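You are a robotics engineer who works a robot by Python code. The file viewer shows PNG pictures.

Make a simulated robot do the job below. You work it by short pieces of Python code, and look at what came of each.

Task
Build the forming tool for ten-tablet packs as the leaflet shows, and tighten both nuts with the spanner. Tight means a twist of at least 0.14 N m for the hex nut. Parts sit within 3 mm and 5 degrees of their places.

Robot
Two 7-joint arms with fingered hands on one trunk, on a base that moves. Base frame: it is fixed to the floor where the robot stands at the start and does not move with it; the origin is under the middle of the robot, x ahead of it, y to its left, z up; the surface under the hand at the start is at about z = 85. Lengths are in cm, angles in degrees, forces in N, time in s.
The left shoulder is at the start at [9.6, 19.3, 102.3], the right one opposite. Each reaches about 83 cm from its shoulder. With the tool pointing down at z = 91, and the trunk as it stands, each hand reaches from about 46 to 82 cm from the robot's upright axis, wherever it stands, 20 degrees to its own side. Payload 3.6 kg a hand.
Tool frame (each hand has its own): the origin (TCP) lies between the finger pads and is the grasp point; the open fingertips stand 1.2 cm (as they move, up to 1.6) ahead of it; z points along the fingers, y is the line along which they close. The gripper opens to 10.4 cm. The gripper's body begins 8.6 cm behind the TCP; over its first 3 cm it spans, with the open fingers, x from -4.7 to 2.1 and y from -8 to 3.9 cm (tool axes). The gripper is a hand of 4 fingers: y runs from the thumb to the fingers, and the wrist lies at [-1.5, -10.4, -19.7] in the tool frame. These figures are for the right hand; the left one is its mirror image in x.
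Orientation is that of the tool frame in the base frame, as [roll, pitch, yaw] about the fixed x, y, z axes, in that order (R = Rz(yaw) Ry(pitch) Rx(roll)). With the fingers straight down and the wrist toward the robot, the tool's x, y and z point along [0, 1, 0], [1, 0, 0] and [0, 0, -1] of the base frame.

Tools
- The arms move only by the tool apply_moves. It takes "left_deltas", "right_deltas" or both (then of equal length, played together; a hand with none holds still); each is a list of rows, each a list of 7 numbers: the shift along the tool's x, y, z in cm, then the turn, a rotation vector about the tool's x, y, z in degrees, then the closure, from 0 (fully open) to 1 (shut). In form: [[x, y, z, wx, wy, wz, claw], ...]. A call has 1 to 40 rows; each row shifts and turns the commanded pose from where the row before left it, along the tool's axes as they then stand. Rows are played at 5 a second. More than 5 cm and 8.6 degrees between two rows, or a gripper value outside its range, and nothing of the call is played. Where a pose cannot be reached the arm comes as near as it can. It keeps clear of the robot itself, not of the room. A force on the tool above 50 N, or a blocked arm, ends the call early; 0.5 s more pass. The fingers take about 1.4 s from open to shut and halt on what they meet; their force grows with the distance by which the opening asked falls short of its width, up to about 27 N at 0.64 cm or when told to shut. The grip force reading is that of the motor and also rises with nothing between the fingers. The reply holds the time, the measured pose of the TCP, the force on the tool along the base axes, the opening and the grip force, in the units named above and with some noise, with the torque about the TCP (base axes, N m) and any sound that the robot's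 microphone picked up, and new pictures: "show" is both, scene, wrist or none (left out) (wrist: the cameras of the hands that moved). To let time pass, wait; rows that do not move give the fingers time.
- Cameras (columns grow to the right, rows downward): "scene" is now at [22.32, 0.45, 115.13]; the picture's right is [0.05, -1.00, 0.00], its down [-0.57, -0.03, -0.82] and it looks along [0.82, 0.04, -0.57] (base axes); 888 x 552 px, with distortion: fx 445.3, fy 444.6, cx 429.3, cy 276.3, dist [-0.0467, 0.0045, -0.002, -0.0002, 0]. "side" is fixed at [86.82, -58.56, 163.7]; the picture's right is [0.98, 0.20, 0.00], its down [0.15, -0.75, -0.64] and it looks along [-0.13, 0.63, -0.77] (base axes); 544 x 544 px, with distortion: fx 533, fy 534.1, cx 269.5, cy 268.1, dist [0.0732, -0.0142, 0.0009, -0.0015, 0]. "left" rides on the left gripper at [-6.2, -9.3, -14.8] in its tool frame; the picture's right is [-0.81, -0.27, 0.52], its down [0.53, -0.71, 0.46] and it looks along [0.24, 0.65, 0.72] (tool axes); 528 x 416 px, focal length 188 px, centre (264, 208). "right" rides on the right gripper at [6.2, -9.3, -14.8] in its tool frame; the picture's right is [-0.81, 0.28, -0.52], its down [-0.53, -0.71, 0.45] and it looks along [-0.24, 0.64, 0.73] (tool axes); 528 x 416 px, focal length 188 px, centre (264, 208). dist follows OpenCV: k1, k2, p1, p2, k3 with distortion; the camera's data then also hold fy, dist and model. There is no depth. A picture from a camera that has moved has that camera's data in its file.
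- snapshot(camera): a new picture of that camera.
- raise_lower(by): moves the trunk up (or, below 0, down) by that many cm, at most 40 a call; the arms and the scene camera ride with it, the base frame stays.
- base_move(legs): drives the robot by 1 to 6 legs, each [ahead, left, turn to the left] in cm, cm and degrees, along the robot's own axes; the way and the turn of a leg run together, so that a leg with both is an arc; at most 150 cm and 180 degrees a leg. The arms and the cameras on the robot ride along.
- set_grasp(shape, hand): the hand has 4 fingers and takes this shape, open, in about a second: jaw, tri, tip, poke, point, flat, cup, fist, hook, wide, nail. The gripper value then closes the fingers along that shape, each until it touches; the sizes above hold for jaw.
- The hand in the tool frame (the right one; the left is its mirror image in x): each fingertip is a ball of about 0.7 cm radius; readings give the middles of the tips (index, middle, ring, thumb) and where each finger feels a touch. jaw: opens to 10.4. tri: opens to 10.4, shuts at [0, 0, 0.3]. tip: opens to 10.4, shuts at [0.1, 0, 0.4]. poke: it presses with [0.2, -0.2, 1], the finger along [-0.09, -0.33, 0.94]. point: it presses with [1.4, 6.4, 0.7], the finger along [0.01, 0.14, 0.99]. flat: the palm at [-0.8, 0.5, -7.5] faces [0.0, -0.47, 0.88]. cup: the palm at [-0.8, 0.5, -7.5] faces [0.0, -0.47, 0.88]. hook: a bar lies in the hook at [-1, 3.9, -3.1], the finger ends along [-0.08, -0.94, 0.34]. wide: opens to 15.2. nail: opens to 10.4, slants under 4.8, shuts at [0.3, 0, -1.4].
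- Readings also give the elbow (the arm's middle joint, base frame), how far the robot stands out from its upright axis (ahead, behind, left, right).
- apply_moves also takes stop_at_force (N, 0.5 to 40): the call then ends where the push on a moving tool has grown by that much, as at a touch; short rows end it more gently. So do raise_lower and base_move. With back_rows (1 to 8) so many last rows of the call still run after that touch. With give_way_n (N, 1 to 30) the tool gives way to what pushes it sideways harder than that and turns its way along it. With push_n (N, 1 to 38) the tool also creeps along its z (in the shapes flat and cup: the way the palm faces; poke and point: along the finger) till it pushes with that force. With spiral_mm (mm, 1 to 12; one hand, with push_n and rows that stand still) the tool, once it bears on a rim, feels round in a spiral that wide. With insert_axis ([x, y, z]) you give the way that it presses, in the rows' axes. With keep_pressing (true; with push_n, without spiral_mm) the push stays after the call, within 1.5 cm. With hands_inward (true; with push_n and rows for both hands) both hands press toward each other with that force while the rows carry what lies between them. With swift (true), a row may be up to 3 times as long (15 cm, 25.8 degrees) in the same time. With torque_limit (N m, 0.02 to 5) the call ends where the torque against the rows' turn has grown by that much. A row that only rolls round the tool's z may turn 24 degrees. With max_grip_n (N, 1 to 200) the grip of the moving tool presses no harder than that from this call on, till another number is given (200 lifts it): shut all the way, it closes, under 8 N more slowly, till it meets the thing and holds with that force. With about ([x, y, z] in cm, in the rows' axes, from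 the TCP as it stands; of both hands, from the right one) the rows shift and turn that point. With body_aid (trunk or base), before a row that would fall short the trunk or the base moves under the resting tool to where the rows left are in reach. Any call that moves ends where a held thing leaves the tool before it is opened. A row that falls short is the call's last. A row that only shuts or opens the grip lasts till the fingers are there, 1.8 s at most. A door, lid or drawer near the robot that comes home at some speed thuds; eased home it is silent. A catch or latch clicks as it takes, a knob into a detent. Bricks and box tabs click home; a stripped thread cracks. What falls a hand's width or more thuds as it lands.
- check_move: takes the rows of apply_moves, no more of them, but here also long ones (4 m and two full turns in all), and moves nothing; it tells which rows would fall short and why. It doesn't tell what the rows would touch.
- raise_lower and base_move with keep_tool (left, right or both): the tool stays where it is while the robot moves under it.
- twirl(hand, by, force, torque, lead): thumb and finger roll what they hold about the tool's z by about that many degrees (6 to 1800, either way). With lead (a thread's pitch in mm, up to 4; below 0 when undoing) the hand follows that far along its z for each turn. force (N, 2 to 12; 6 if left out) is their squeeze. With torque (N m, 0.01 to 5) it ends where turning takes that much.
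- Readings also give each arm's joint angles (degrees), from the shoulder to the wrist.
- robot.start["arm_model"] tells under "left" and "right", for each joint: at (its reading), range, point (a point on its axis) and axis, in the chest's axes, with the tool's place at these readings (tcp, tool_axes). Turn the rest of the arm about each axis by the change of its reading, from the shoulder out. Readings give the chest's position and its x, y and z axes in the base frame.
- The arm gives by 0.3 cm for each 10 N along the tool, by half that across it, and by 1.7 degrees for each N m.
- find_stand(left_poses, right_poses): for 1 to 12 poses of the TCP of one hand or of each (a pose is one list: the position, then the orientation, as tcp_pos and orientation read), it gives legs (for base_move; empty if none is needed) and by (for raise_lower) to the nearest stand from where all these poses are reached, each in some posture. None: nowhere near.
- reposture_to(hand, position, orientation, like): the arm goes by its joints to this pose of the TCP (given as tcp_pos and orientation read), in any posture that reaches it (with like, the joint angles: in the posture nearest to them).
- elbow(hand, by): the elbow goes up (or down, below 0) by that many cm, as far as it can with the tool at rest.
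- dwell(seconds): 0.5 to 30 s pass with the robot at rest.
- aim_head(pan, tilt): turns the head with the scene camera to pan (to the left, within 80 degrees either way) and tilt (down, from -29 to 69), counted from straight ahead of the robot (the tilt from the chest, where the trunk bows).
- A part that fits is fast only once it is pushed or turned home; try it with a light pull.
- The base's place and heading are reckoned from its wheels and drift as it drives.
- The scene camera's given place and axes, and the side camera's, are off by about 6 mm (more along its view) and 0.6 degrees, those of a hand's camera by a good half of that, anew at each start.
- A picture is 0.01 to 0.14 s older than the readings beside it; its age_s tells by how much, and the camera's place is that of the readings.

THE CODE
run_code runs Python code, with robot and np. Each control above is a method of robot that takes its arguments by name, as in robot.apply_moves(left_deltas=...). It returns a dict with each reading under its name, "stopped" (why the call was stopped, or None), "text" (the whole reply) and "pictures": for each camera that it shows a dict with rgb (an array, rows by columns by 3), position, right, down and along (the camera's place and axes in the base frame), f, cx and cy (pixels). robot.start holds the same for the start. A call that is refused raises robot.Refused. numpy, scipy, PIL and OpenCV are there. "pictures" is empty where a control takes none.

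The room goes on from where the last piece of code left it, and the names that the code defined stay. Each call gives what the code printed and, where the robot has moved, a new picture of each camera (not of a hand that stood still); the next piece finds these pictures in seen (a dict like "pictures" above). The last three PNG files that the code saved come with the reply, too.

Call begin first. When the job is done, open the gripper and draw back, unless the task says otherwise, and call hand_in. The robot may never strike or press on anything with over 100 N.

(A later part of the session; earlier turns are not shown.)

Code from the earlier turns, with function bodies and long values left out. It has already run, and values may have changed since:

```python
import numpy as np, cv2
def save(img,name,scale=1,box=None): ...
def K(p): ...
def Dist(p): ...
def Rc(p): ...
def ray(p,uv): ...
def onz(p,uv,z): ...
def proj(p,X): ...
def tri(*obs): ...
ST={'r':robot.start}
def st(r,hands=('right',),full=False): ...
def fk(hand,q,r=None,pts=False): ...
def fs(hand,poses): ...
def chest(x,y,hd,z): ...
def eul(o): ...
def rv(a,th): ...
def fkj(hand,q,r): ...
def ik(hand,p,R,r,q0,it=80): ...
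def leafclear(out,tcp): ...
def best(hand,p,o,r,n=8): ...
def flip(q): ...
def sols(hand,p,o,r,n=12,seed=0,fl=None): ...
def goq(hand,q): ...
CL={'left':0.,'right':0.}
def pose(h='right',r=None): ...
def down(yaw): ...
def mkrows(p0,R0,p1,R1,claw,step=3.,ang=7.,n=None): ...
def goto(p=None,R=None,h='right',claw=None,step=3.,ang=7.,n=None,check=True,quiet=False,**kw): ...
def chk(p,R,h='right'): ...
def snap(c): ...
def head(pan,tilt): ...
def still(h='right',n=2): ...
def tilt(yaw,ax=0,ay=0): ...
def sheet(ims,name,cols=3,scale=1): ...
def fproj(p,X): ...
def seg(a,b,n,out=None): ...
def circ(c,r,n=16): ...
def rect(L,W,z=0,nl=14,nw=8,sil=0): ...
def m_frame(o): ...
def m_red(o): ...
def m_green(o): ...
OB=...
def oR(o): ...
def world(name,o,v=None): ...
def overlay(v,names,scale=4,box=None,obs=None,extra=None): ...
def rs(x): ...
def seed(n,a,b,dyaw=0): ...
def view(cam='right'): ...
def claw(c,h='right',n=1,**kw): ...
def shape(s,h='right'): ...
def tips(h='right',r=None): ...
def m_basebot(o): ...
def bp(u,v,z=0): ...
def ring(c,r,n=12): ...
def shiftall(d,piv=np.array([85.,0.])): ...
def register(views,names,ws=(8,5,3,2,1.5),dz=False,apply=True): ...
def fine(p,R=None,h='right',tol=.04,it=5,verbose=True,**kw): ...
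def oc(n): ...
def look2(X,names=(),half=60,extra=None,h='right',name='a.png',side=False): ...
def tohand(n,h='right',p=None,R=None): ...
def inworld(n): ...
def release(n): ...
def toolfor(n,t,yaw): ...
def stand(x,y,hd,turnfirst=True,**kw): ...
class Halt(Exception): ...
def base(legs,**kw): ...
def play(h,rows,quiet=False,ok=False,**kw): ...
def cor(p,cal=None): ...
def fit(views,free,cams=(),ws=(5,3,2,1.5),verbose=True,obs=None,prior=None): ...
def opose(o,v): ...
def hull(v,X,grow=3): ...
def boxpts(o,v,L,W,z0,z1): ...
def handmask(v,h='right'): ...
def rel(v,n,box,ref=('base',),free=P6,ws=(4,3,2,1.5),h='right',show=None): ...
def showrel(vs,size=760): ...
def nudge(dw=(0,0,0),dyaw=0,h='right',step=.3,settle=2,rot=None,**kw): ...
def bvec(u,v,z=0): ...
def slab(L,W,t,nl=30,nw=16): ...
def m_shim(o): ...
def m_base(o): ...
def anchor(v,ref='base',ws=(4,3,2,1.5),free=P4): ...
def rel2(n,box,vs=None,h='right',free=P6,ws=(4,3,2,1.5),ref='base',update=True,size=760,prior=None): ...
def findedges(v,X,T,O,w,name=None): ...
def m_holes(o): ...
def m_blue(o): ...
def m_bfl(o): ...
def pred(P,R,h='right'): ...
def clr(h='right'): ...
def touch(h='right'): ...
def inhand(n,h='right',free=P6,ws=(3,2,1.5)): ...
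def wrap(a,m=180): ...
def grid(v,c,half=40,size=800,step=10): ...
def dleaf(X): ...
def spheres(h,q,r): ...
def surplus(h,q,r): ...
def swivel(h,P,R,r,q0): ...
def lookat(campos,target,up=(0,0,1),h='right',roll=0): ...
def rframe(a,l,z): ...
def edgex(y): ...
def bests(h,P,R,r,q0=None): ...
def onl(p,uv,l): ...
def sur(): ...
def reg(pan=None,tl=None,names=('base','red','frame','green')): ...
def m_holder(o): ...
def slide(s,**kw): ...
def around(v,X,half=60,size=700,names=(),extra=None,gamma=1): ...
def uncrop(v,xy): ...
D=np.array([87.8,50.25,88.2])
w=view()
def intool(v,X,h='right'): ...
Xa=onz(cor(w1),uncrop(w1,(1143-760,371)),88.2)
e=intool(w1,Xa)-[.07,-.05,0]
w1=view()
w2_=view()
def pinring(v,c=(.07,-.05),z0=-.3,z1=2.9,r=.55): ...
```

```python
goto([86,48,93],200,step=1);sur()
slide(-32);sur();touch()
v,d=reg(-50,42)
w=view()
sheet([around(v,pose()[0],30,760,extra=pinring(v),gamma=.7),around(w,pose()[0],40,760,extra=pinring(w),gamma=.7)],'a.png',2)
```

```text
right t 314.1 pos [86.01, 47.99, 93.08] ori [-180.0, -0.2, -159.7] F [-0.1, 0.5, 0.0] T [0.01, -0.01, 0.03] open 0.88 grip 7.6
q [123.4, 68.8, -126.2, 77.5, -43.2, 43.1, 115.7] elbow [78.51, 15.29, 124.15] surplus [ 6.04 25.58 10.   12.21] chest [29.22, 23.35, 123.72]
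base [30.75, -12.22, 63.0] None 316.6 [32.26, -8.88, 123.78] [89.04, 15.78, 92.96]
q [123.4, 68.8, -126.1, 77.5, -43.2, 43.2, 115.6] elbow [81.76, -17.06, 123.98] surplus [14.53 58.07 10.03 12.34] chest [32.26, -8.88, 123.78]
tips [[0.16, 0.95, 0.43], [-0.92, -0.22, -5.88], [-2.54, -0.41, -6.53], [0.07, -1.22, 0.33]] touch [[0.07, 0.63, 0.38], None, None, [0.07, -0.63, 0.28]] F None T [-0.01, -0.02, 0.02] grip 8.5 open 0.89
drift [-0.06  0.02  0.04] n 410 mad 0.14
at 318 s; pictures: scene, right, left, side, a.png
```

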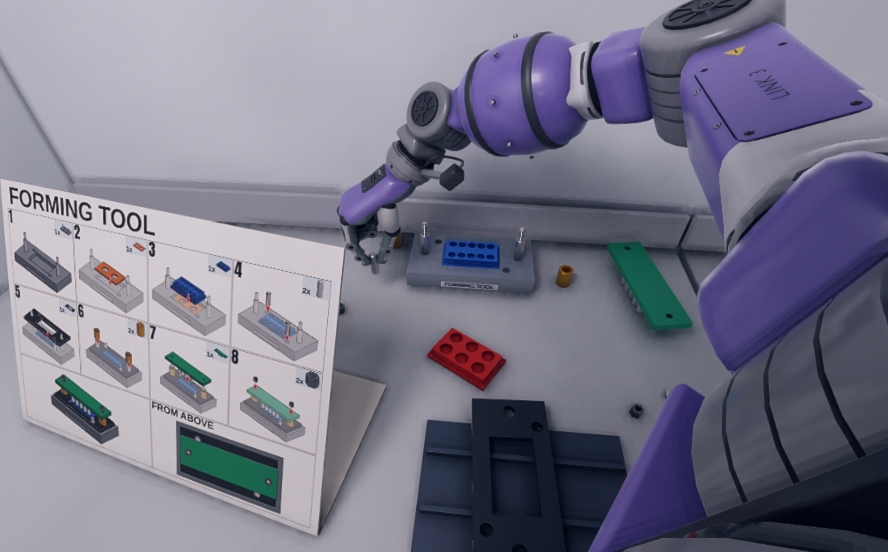

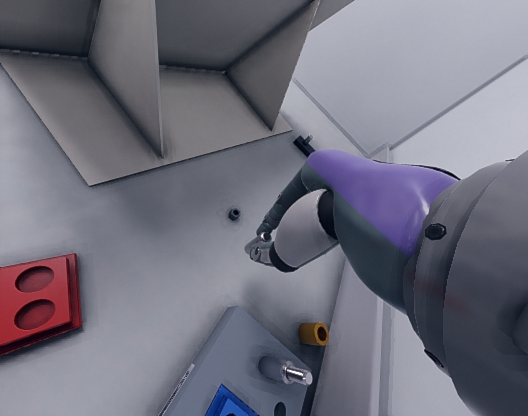

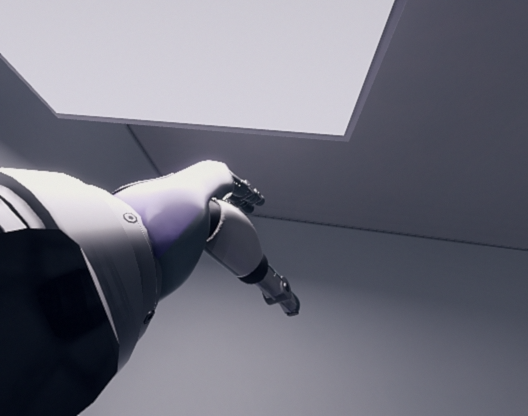

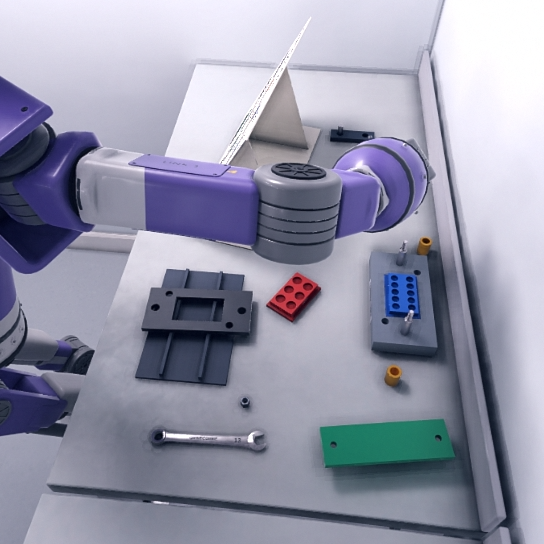

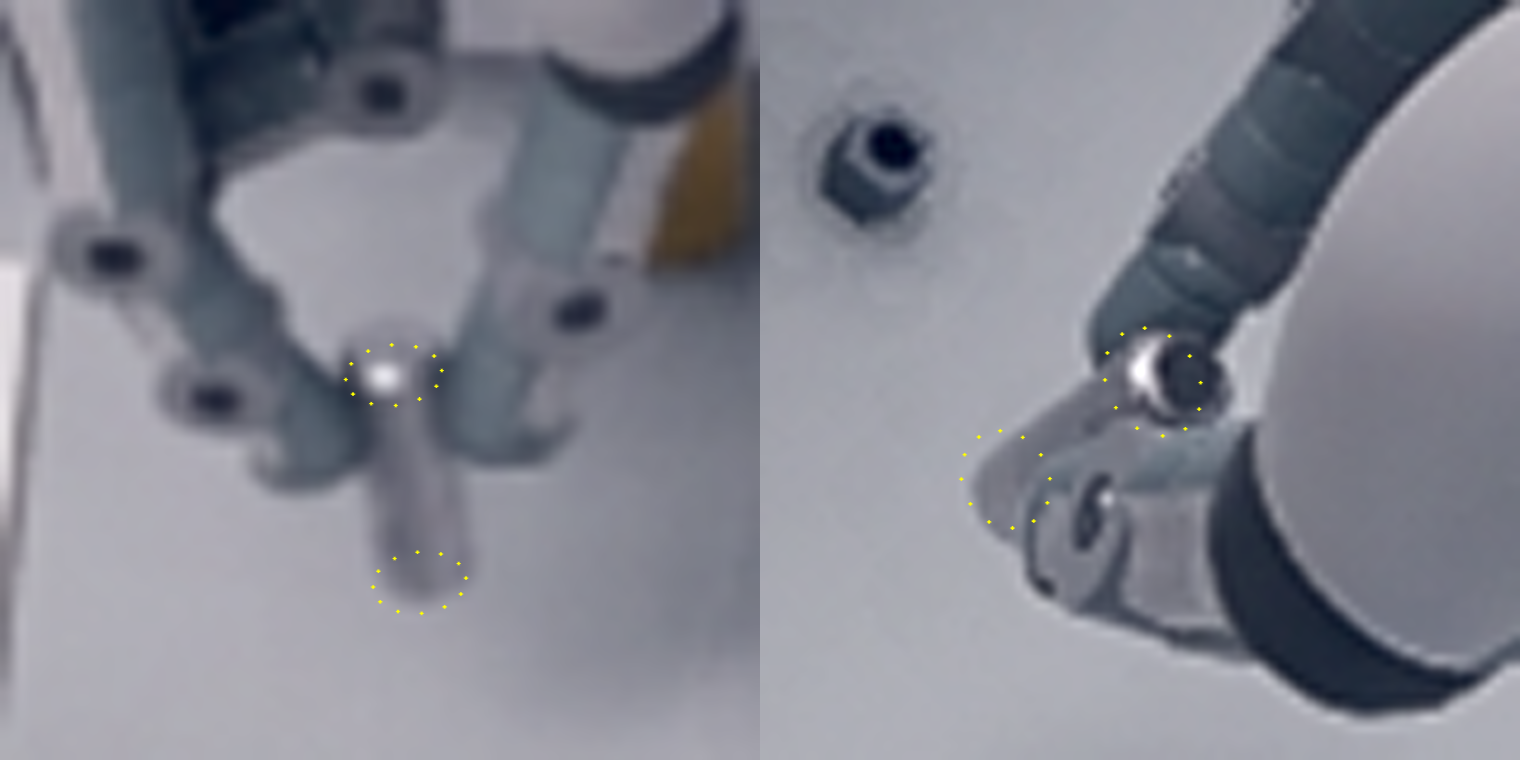

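```python
print(tri((cor(v),uncrop(v,(393,362))),(cor(w),uncrop(w,(1187-760,375)))),pose()[0])
HB=bp(-5.7,3.1);print(HB)
goto([88,14,97],200,step=1.5)
slide(-9);sur()
pred(HB+[0,0,4],195);chk(HB+[0,0,8],195)
v,d=reg(-45,42);HB=bp(-5.7,3.1)
goto([HB[0]-3,HB[1],97],195,step=1.5);sur()
goto(HB+[0,0,3.6],195,step=.8,stop_at_force=4);fine(HB+[0,0,3.6],195,tol=.08,it=3);sur();touch()
def pinviews(X,half=30,extra=None,gamma=.7,ref='base'):
    vs=[view('scene'),view()];us=[]
    for v in vs:
        v['mask']=handmask(v);v['masks']={'base':hull(v,boxpts(OB['die'],v,9.3,5.9,0,-1),2)};us.append(anchor(v,ref));print(us[-1]['moved'])
    sheet([around(u,X,half if u['cam']=='scene' else int(half*1.4),760,extra=extra,gamma=gamma) for u in us],'a.png',2);return us
us=pinviews(HB+[0,0,1.5],extra=np.vstack([ring(HB+[0,0,z],r) for z,r in ((0,.6),(3.9,.55))]))
```

```text
(array([89.15, 15.84, 93.38]), array([0.11, 0.11])) [89.05 15.8  92.93]
[96.18 -3.48 87.82]
right t 319.7 pos [88.06, 13.97, 97.05] ori [-180.0, -0.2, -159.8] F [0.4, -0.4, 0.0] T [0.0, -0.02, 0.0] open 0.83 grip 8.0
base [31.6, -19.65, 62.7] stopped in leg 1: the robot was blocked (the scanner: something stands in the base's way); the commanded pose is now the measured one 324.6 [33.22, -16.49, 123.78] [88.98, 6.18, 97.01]
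Traceback (most recent call last):
  File "code71", line 5, in <module>
    slide(-9);sur()
    ~~~~~^^^^
  File "code64", line 3, in slide
    x,y,h=ST['r']['robot x, y, heading'];return stand(x+NY[0]*s,y+NY[1]*s,h,**kw)
                                                ~~~~~^^^^^^^^^^^^^^^^^^^^^^^^^^^^
  File "code28", line 7, in stand
    return base(tn+[tr] if turnfirst else [tr]+tn,**kw)
  File "code31", line 17, in base
    if r['stopped']: raise Halt(r['stopped'])
                     ^^^^^^^^^^^^^^^^^^^^^^^^
Halt: stopped in leg 1: the robot was blocked (the scanner: something stands in the base's way); the commanded pose is now the measured one
at 325 s; pictures: scene, right, left, side
```

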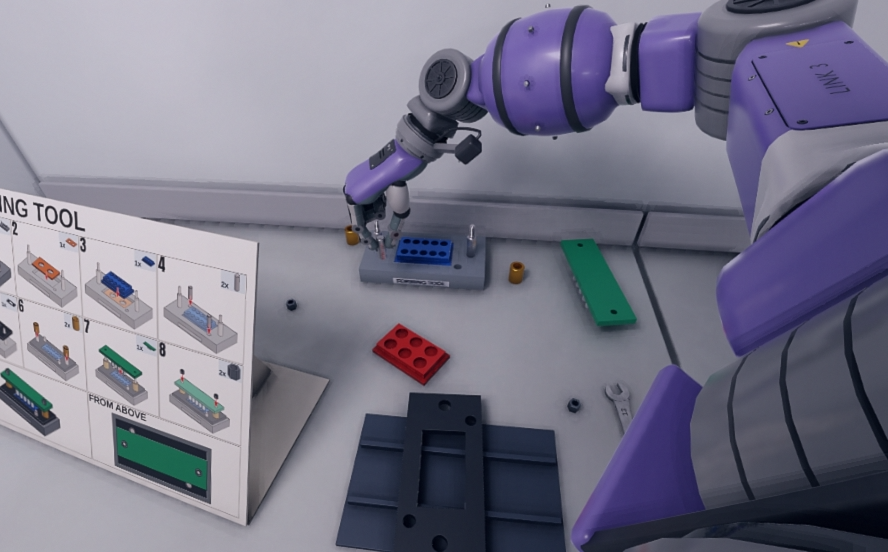

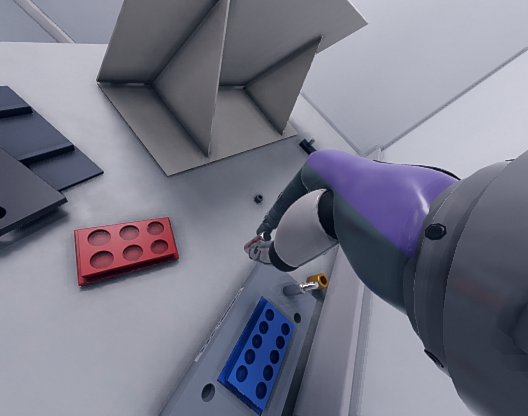

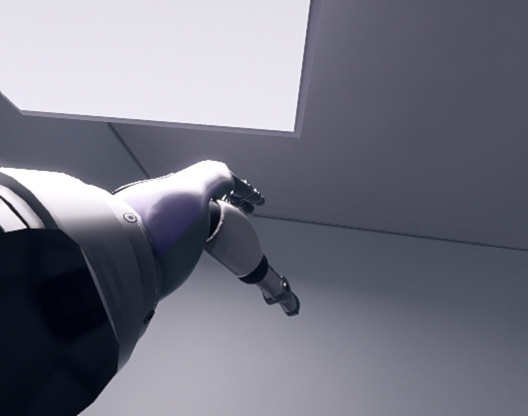

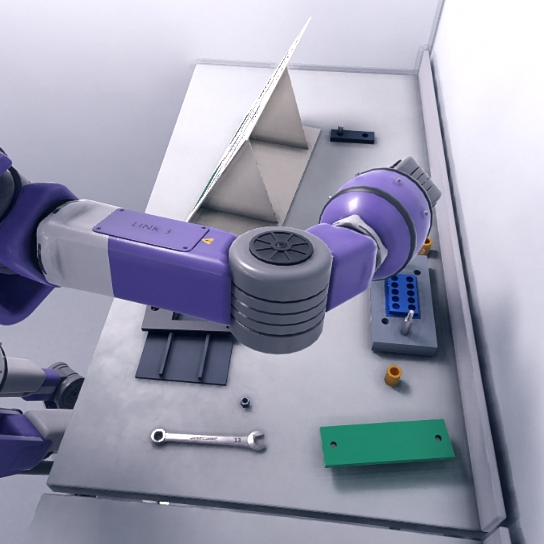

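```python
v,d=reg(-45,42);HB=bp(-5.7,3.1)
pred(HB+[0,0,4],195);c=chk(HB+[0,0,8],195)
goto([HB[0]-3,HB[1],97],195,step=1.5);sur()
goto(HB+[0,0,3.6],195,step=.8,stop_at_force=4);fine(HB+[0,0,3.6],195,tol=.08,it=3);sur();touch()
def pinviews(X,half=30,extra=None,gamma=.7,ref='base'):
    vs=[view('scene'),view()];us=[]
    for v in vs:
        v['mask']=handmask(v);v['masks']={'base':hull(v,boxpts(OB['die'],v,9.3,5.9,0,-1),2)};us.append(anchor(v,ref));print(us[-1]['moved'])
    sheet([around(u,X,half if u['cam']=='scene' else int(half*1.4),760,extra=extra,gamma=gamma) for u in us],'a.png',2);return us
us=pinviews(HB+[0,0,1.5],extra=np.vstack([ring(HB+[0,0,z],r) for z,r in ((0,.6),(4.05,.55))]))
```

```text
drift [ 0.06 -0.05  0.01] n 380 mad 0.18
pred [96.2 -3.5 91.8] 0 [ 124.   83. -127.   73.  -41.   50.  104.] elbow [ 81. -32. 123.] [38.2 37.6 35.9 34.9]
every row is in reach
right fingertips at the last pose, as now bent (base frame): [[95.9, -2.5, 95.4], [97.2, -3.4, 101.7], [98.8, -3.2, 102.3], [96.5, -4.7, 95.5]]
right t 328.1 pos [93.27, -3.47, 96.99] ori [-179.9, 0.0, -164.6] F [-0.6, 0.2, 0.4] T [0.0, 0.0, 0.01] open 0.78 grip 8.2
NOTE ['stops so far: 1']
q [133.1, 90.0, -122.4, 85.5, -56.8, 56.1, 119.7] elbow [79.93, -35.67, 122.57] surplus [23.76 77.77  8.48 16.35] chest [33.22, -16.52, 123.78]
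right t 331.0 pos [96.25, -3.35, 91.37] ori [-179.9, -0.2, -165.1] F [0.6, -0.3, -0.8] T [0.01, 0.0, 0.01] open 0.6 grip 8.2
NOTE ['stops so far: 1']
NOTE ['stops so far: 1']
NOTE ['stops so far: 1']
NOTE ['stops so far: 1']
right t 333.4 pos [96.24, -3.69, 91.54] ori [179.8, -0.2, -165.0] F [0.7, -0.8, -0.6] T [-0.04, -0.02, -0.01] open 0.6 grip 7.6
q [121.9, 82.7, -125.1, 72.8, -40.7, 50.2, 103.6] elbow [81.16, -32.39, 122.18] surplus [28.   78.28  5.62 10.83] chest [33.22, -16.48, 123.78]
tips [[0.13, 1.11, 0.44], [-0.92, -0.22, -5.88], [-2.54, -0.41, -6.53], [0.06, -1.09, 0.24]] touch [[0.17, 0.64, 0.4], None, None, [0.17, -0.49, 0.32]] F [-0.12, -0.36, -0.3] T [-0.04, -0.02, -0.01] grip 7.6 open 0.6
(array([-0.01, -0.01,  0.04]), -0.04, [(87, 0.11)])
(array([-0.05, -0.08,  0.05]), -0.05, [(18, 0.07)])
at 333 s; pictures: scene, right, side, a.png
```

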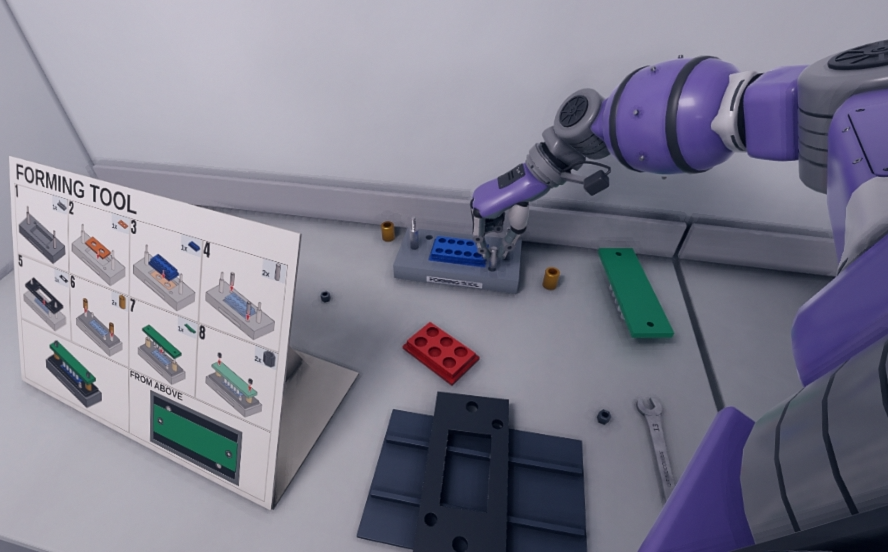

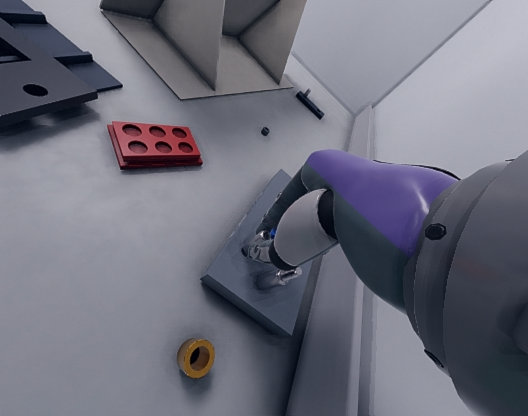

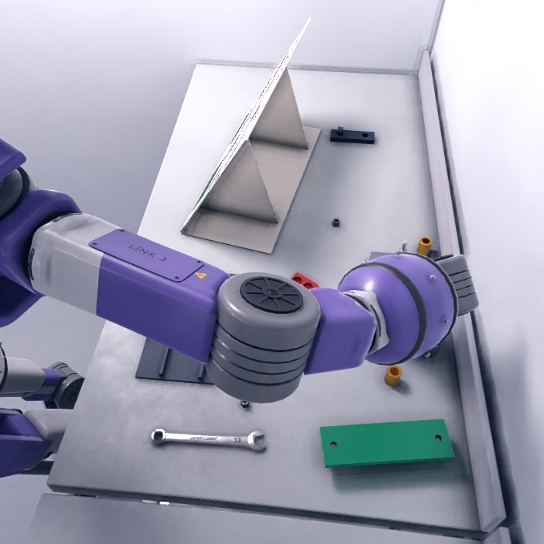

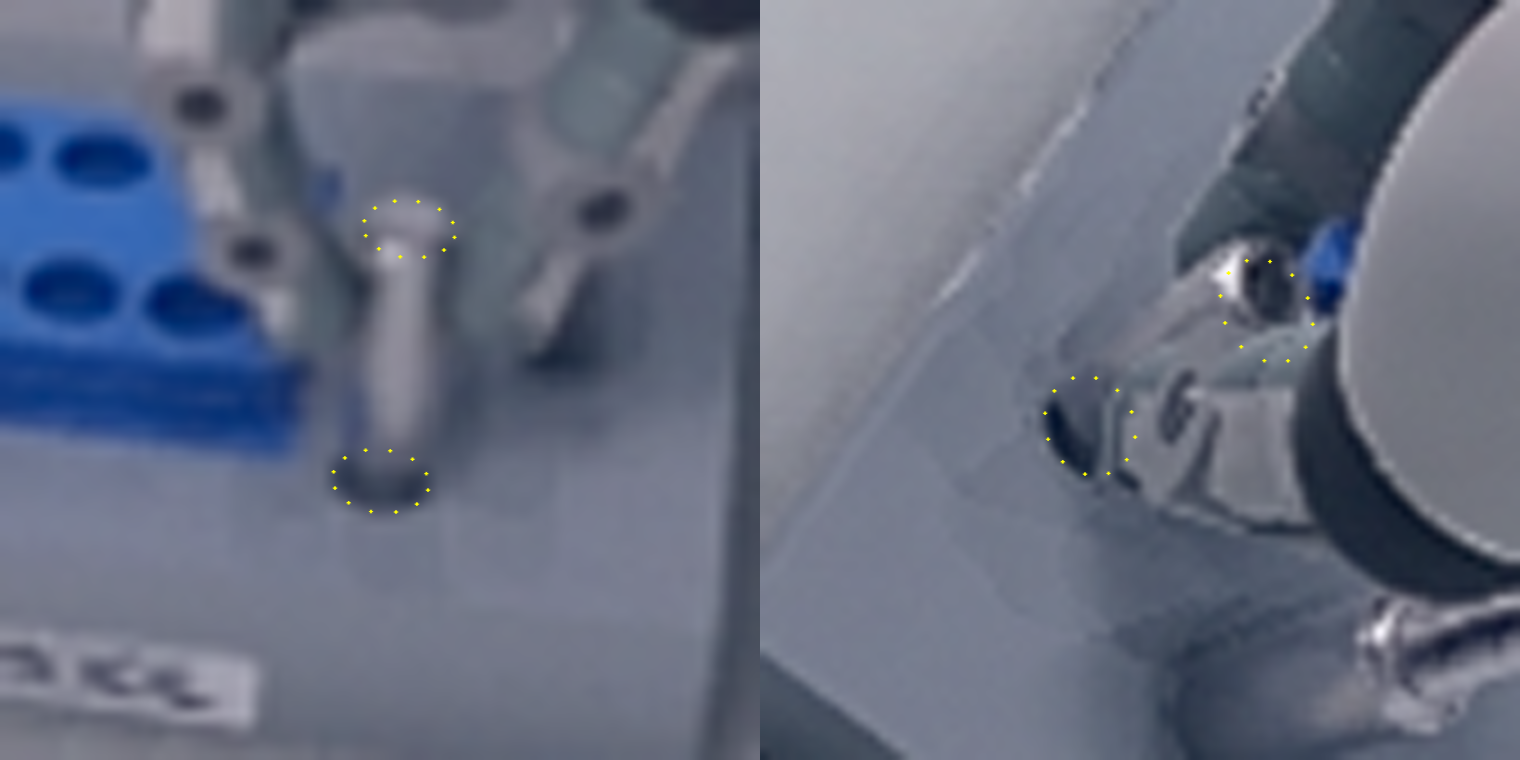

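```python
def play(h,rows,quiet=False,ok=False,**kw):
    kw.setdefault('show','none')
    for i in range(0,len(rows),40):
        r=robot.apply_moves(**{h+'_deltas':rows[i:i+40]},**kw);ST['r']=r
        CL[h]=rows[min(i+39,len(rows)-1)][6]
        if r['stopped']: break
    if not quiet or r['stopped']: st(r,(h,))
    known=('time','left','right','trunk','robot x','stands','chest','head','stopped','stops so far')
    ex=[l for l in r['text'].split('\n') if not l.startswith(known)]
    if ex: print('NOTE',ex)
    if r['stopped'] and not ok: raise Halt(r['stopped'])
    return r
def tri2(us,a,b): return tri((cor(us[0]),uncrop(us[0],a)),(cor(us[1]),uncrop(us[1],(b[0]-760,b[1]))))
T_,e1=tri2(us,(402,222),(1259,285));B_,e2=tri2(us,(385,452),(1107,400));print(T_-HB,e1,B_-HB,e2)
def cyl(T,B,r=.55): return np.vstack([ring(T,r),ring(B,r)])
sheet([around(u,HB+[0,0,1.5],20 if u['cam']=='scene' else 28,760,extra=cyl(T_,B_),gamma=.8) for u in us]+[around(u,HB+[0,0,1.5],20 if u['cam']=='scene' else 28,760,extra=[[0,0,0]],gamma=.8) for u in us],'a.png',2)
```

```text
[-0.24  0.03  4.28] [0.04 0.04] [-0.15 -0.01  0.64] [0.03 0.03]
at 333 s; pictures: a.png
```

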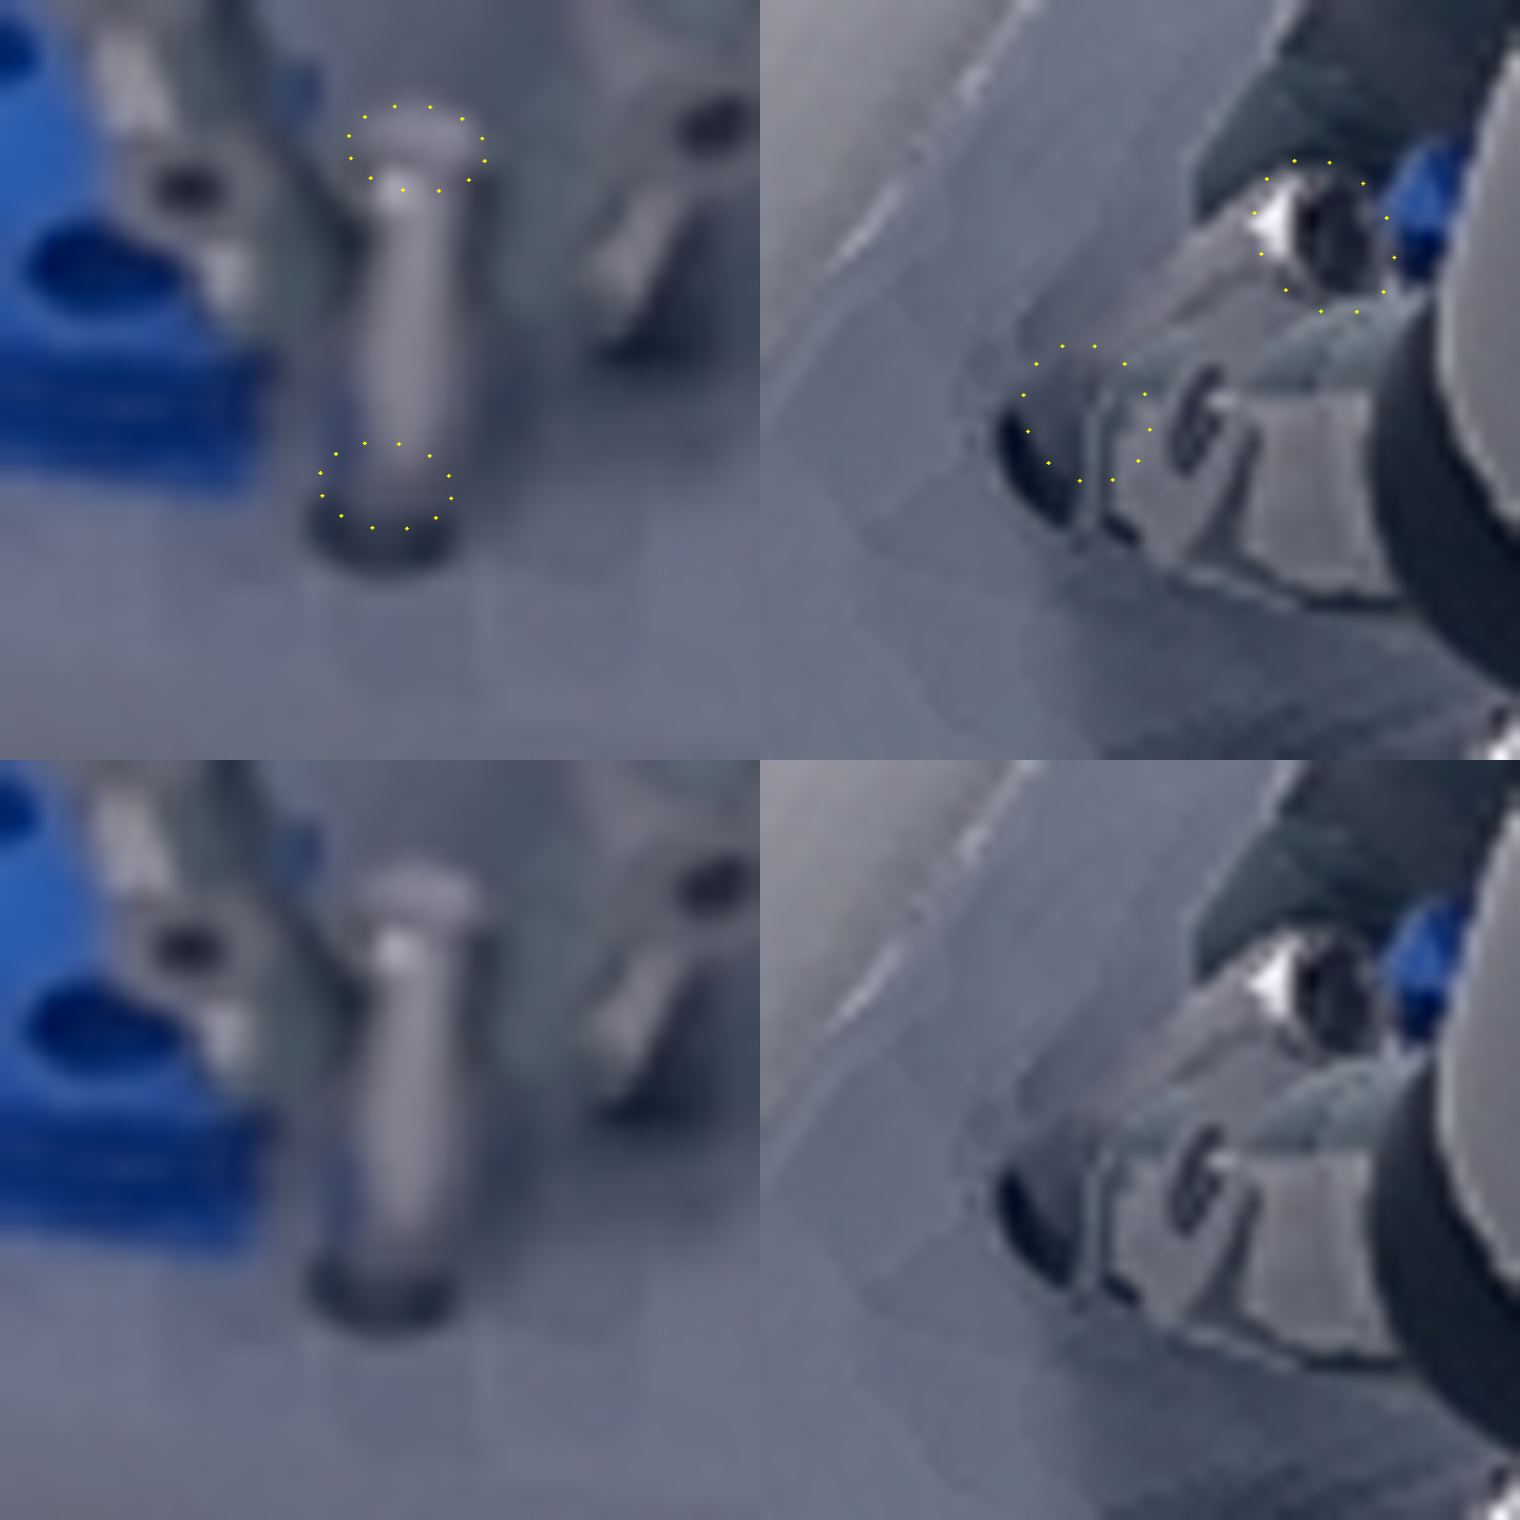

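```python
nudge([.12,0,-.35],step=.12)
us=pinviews(HB+[0,0,1.5],20,extra=ring(HB,.6));im1=[around(u,HB+[0,0,1.5],20 if u['cam']=='scene' else 28,760,extra=ring(HB,.6),gamma=.8) for u in us]
r=nudge([0,0,-.9],step=.1,stop_at_force=2,ok=True);touch()
us=pinviews(HB+[0,0,1.5],20,extra=ring(HB,.6));im2=[around(u,HB+[0,0,1.5],20 if u['cam']=='scene' else 28,760,extra=ring(HB,.6),gamma=.8) for u in us]
sheet(im1+im2,'a.png',2)
```

```text
right t 334.7 pos [96.19, -3.71, 91.22] ori [179.8, -0.2, -165.0] F [-0.1, 0.6, -0.5] T [-0.02, 0.0, 0.0] open 0.59 grip 7.8
(array([-0.01, -0.02,  0.05]), -0.06, [(83, 0.09)])
(array([ 0.03, -0.03, -0.04]), 0.21, [(16, 0.1)])
right t 337.3 pos [96.26, -3.55, 90.32] ori [179.8, -0.2, -165.0] F [0.8, 0.2, 0.1] T [0.0, 0.01, 0.01] open 0.49 grip 7.9
tips [[0.14, 1.09, 0.43], [-0.92, -0.22, -5.88], [-2.54, -0.41, -6.53], [0.06, -1.09, 0.24]] touch [[0.09, 0.66, 0.43], None, None, [0.13, -0.6, 0.25]] F [-0.03, 0.09, -0.46] T [0.0, 0.01, 0.01] grip 7.9 open 0.49
(array([-0.04, -0.02,  0.05]), -0.12, [(80, 0.12)])
(array([-0.18,  0.06, -0.05]), 1.94, [(14, 0.09)])
at 337 s; pictures: scene, right, side, a.png
```

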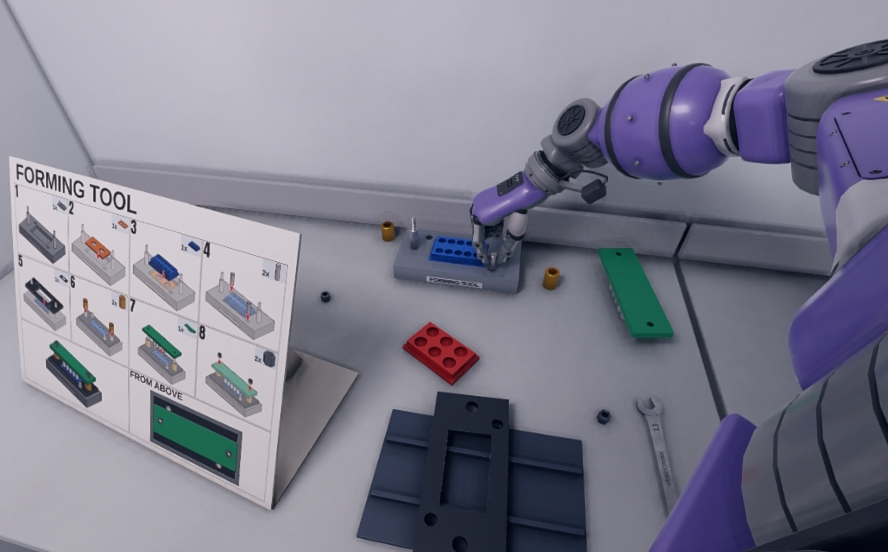

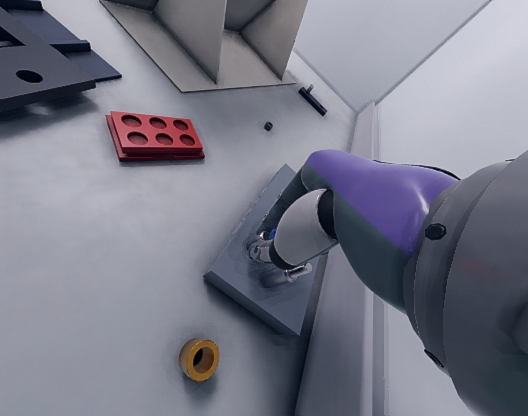

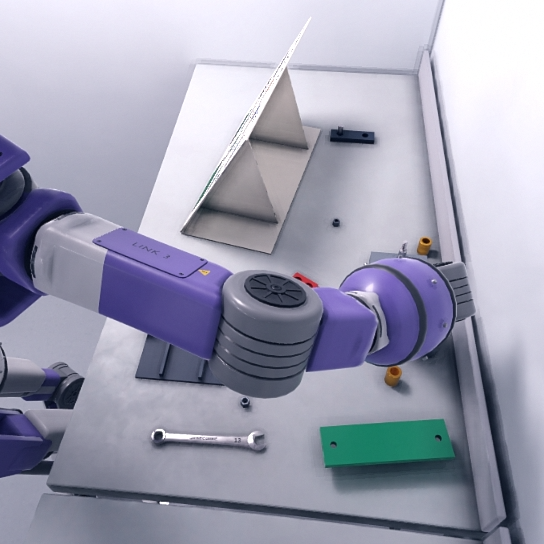

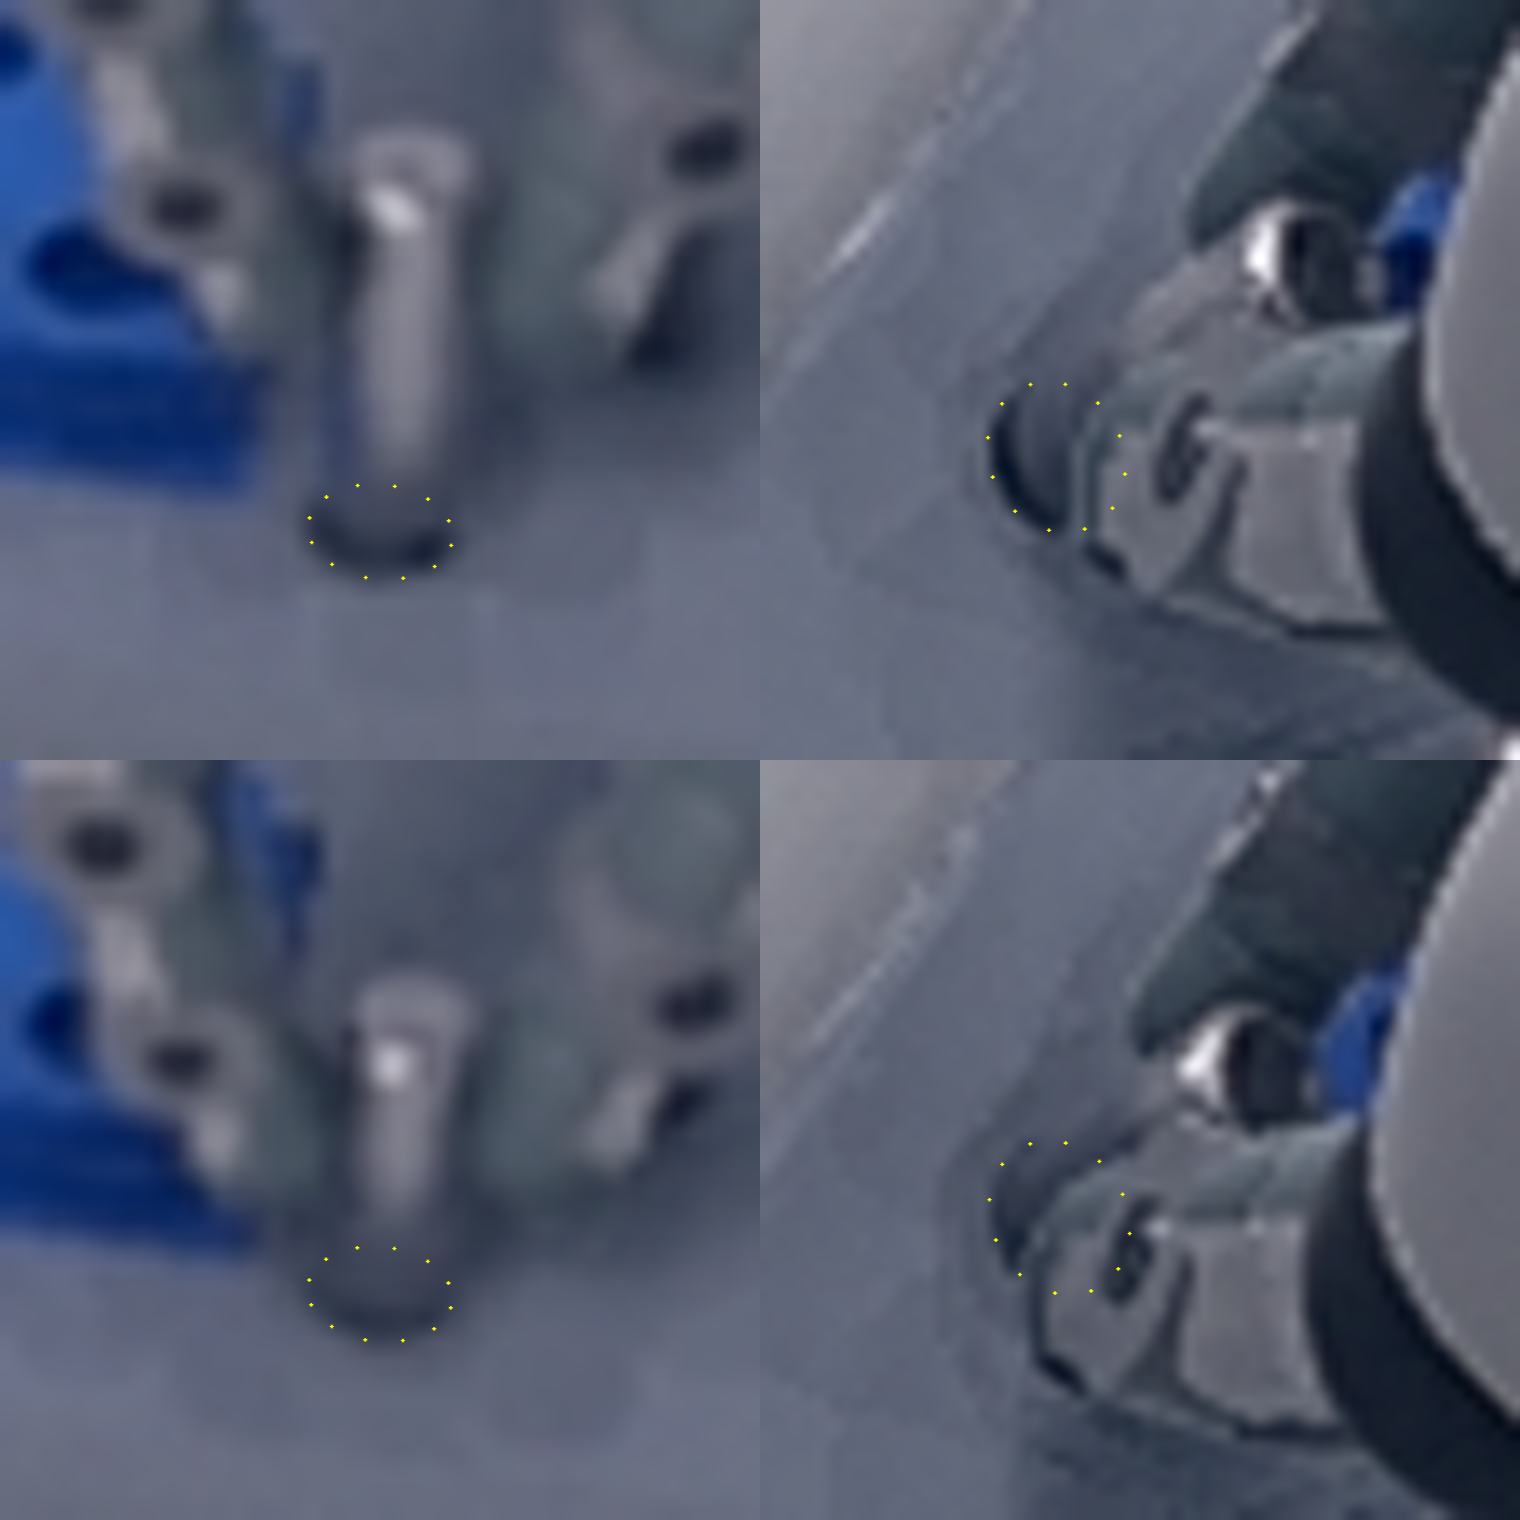

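```python
r=nudge([0,0,-1.0],step=.1,stop_at_force=2.5,ok=True);still();touch();print(pose()[0])
claw(.8,n=2);touch()
nudge([0,0,3],step=.5,stop_at_force=4)
goto([94,-3,97],195,step=1.5)
us=pinviews(HB+[0,0,1],25,extra=np.vstack([ring(HB+[0,0,z],.55) for z in (2.0,)]))
```

```text
STOPPED: stopped in row 10 (right hand): the force on the tool changed by as much as was asked; the commanded pose now lies on the row's line, as far along as the tool got
right t 339.8 pos [96.15, -3.63, 89.59] ori [179.8, -0.2, -165.0] F [-0.3, -0.1, -0.2] T [0.0, -0.01, 0.04] open 0.48 grip 7.9
tips [[0.1, 0.96, 0.35], [-0.92, -0.22, -5.88], [-2.54, -0.41, -6.53], [0.06, -1.09, 0.24]] touch [[0.08, 0.55, 0.36], None, None, [0.1, -0.52, 0.3]] F [-0.08, 0.08, 0.97] T [0.01, 0.03, 0.01] grip 8.4 open 0.49
[96.15 -3.63 89.58]
right t 341.9 pos [96.16, -3.63, 89.54] ori [179.8, -0.2, -165.0] F [0.0, -0.1, -0.3] T [0.02, 0.01, -0.04] open 2.43 grip 0.1
tips [[0.01, 1.8, 0.45], [-0.83, -0.34, -4.94], [-2.45, -0.7, -5.53], [-0.04, -1.84, 0.29]] touch None F [0.1, 0.11, 0.63] T [0.02, 0.01, -0.04] grip 0.1 open 2.43
right t 343.7 pos [96.19, -3.65, 92.56] ori [179.8, -0.2, -165.0] F [0.3, -0.5, 0.8] T [-0.02, 0.01, 0.01] open 2.43 grip 0.0
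right t 345.0 pos [94.11, -2.96, 97.11] ori [-179.8, 0.0, -165.2] F [0.1, -0.3, 0.0] T [-0.02, 0.01, 0.0] open 2.43 grip 0.0
(array([-0.03, -0.02,  0.04]), -0.07, [(86, 0.13)])
(array([-0.09, -0.05,  0.15]), 0.21, [(29, 0.11)])
at 345 s; pictures: scene, right, side, a.png
```

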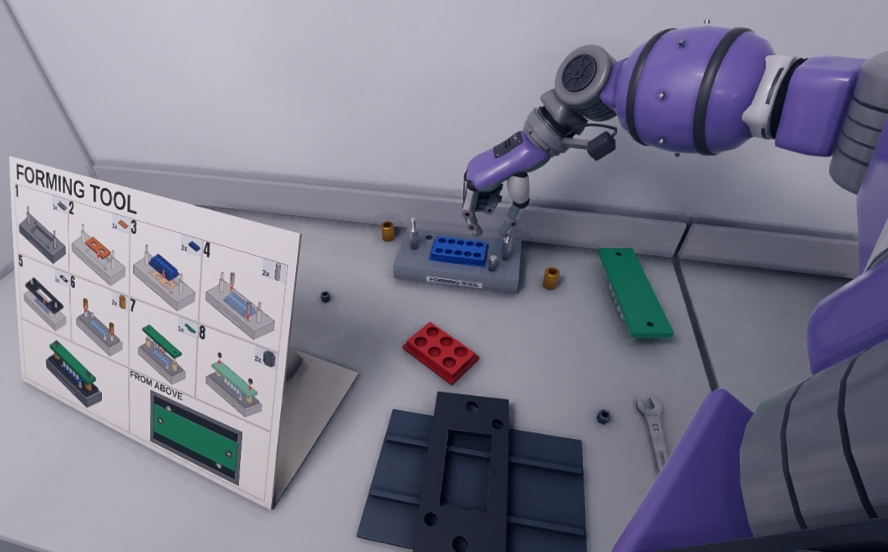

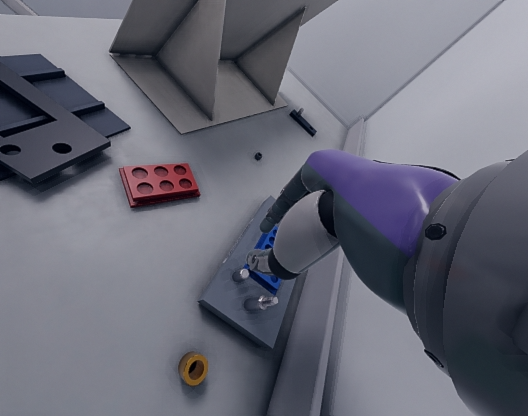

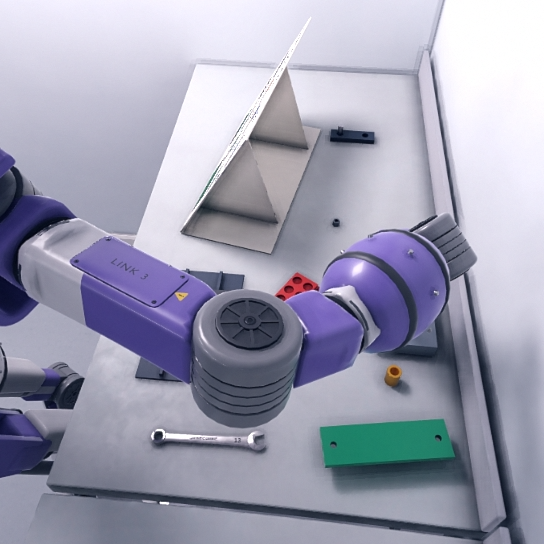

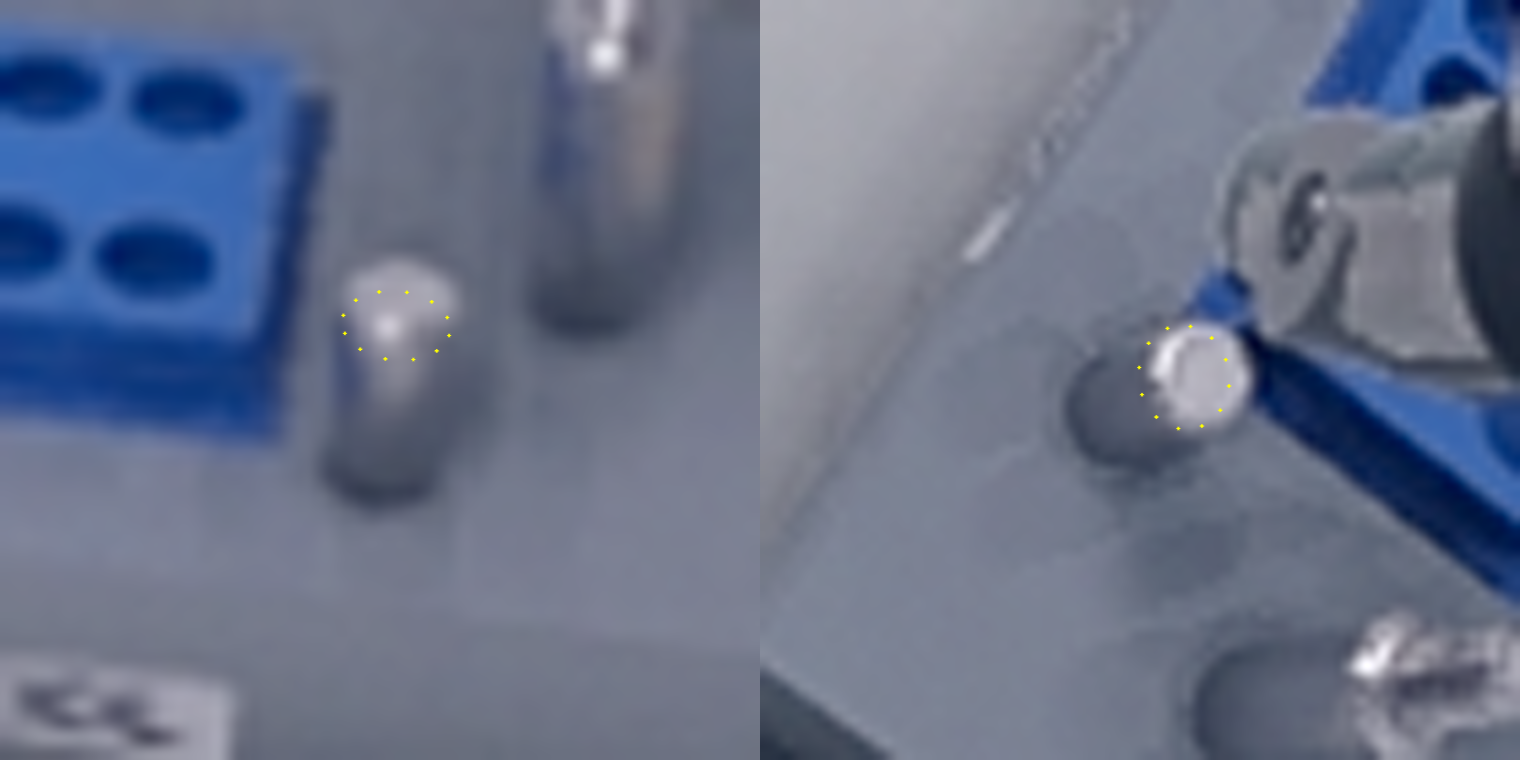

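```python
T0_,e=tri2(us,(402,290),(1203,375));print(T0_-HB,e)
claw(1,max_grip_n=8);touch()
fine(HB+[0,0,4.6],195,tol=.1,it=4)
r=nudge([0,0,-1.6],step=.1,stop_at_force=2.5,ok=True);touch()
def press(n,rows=8,h='right',**kw):
    r=play(h,[[0,0,0,0,0,0,CL[h]]]*rows,push_n=n,ok=True,**kw);touch(h);return r
r=press(6);print(r['text'].split('\n')[-1])
r=press(12)
us=pinviews(HB+[0,0,2],25,extra=np.vstack([ring(HB+[0,0,z],.55) for z in (2.4,)]))
nudge([0,0,2],step=.5)
```

```text
[ 0.06 -0.02  2.41] [0.01 0.01]
right t 346.7 pos [94.1, -2.97, 97.11] ori [-179.7, -0.1, -165.1] F [0.1, 0.2, -0.1] T [0.03, -0.01, -0.04] open 0.02 grip 8.0
tips [[0.15, 0.49, 0.45], [-0.8, -0.41, -4.7], [-2.45, -0.7, -5.53], [0.01, -0.71, 0.28]] touch None F [0.14, -0.05, 0.13] T [0.03, -0.01, -0.04] grip 8.0 open 0.02
right t 351.0 pos [96.02, -3.64, 92.33] ori [179.8, 0.0, -165.0] F [-0.9, -0.2, 0.3] T [-0.02, -0.02, 0.0] open 0.02 grip 7.4
STOPPED: stopped in row 13 (right hand): the force on the tool changed by as much as was asked; the commanded pose now lies on the row's line, as far along as the tool got
right t 354.1 pos [96.01, -3.64, 91.47] ori [179.7, 0.0, -165.1] F [-1.3, 0.3, 3.0] T [0.0, 0.0, -0.02] open 0.02 grip 5.0
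tips [[0.37, 0.37, 0.41], [-0.86, -0.36, -5.3], [-2.47, -0.67, -6.08], [-0.1, -0.64, 0.4]] touch None F None T [0.0, 0.0, -0.02] grip 5.0 open 0.02
right t 355.9 pos [95.99, -3.59, 91.43] ori [179.7, 0.1, -165.1] F [0.0, 0.2, 4.4] T [-0.01, 0.0, 0.03] open 0.02 grip 5.0
tips [[0.37, 0.37, 0.41], [-0.89, -0.37, -5.36], [-2.47, -0.61, -6.04], [-0.1, -0.64, 0.4]] touch None F [0.24, -0.75, 5.57] T [-0.01, 0.0, 0.03] grip 5.0 open 0.02
stops so far: 1
right t 358.0 pos [96.15, -3.49, 91.34] ori [179.6, 0.0, -165.1] F [-1.5, -1.2, 10.9] T [-0.01, -0.01, -0.03] open 0.02 grip 5.1
tips [[0.23, 0.25, 0.41], [-0.93, -0.37, -5.54], [-2.51, -0.55, -6.29], [-0.23, -0.77, 0.38]] touch [None, None, None, [-0.13, -0.32, 0.78]] F [-0.12, -1.59, 10.85] T [-0.01, -0.01, -0.03] grip 5.1 open 0.02
(array([-0.03, -0.03,  0.05]), -0.06, [(82, 0.11)])
(array([-0.13, -0.08, -0.06]), 0.52, [(24, 0.11)])
right t 359.7 pos [96.16, -3.72, 92.88] ori [179.7, -0.1, -165.1] F [-0.7, -0.4, -0.7] T [0.02, 0.0, -0.02] open 0.02 grip 8.2
at 360 s; pictures: scene, right, side, a.png
```

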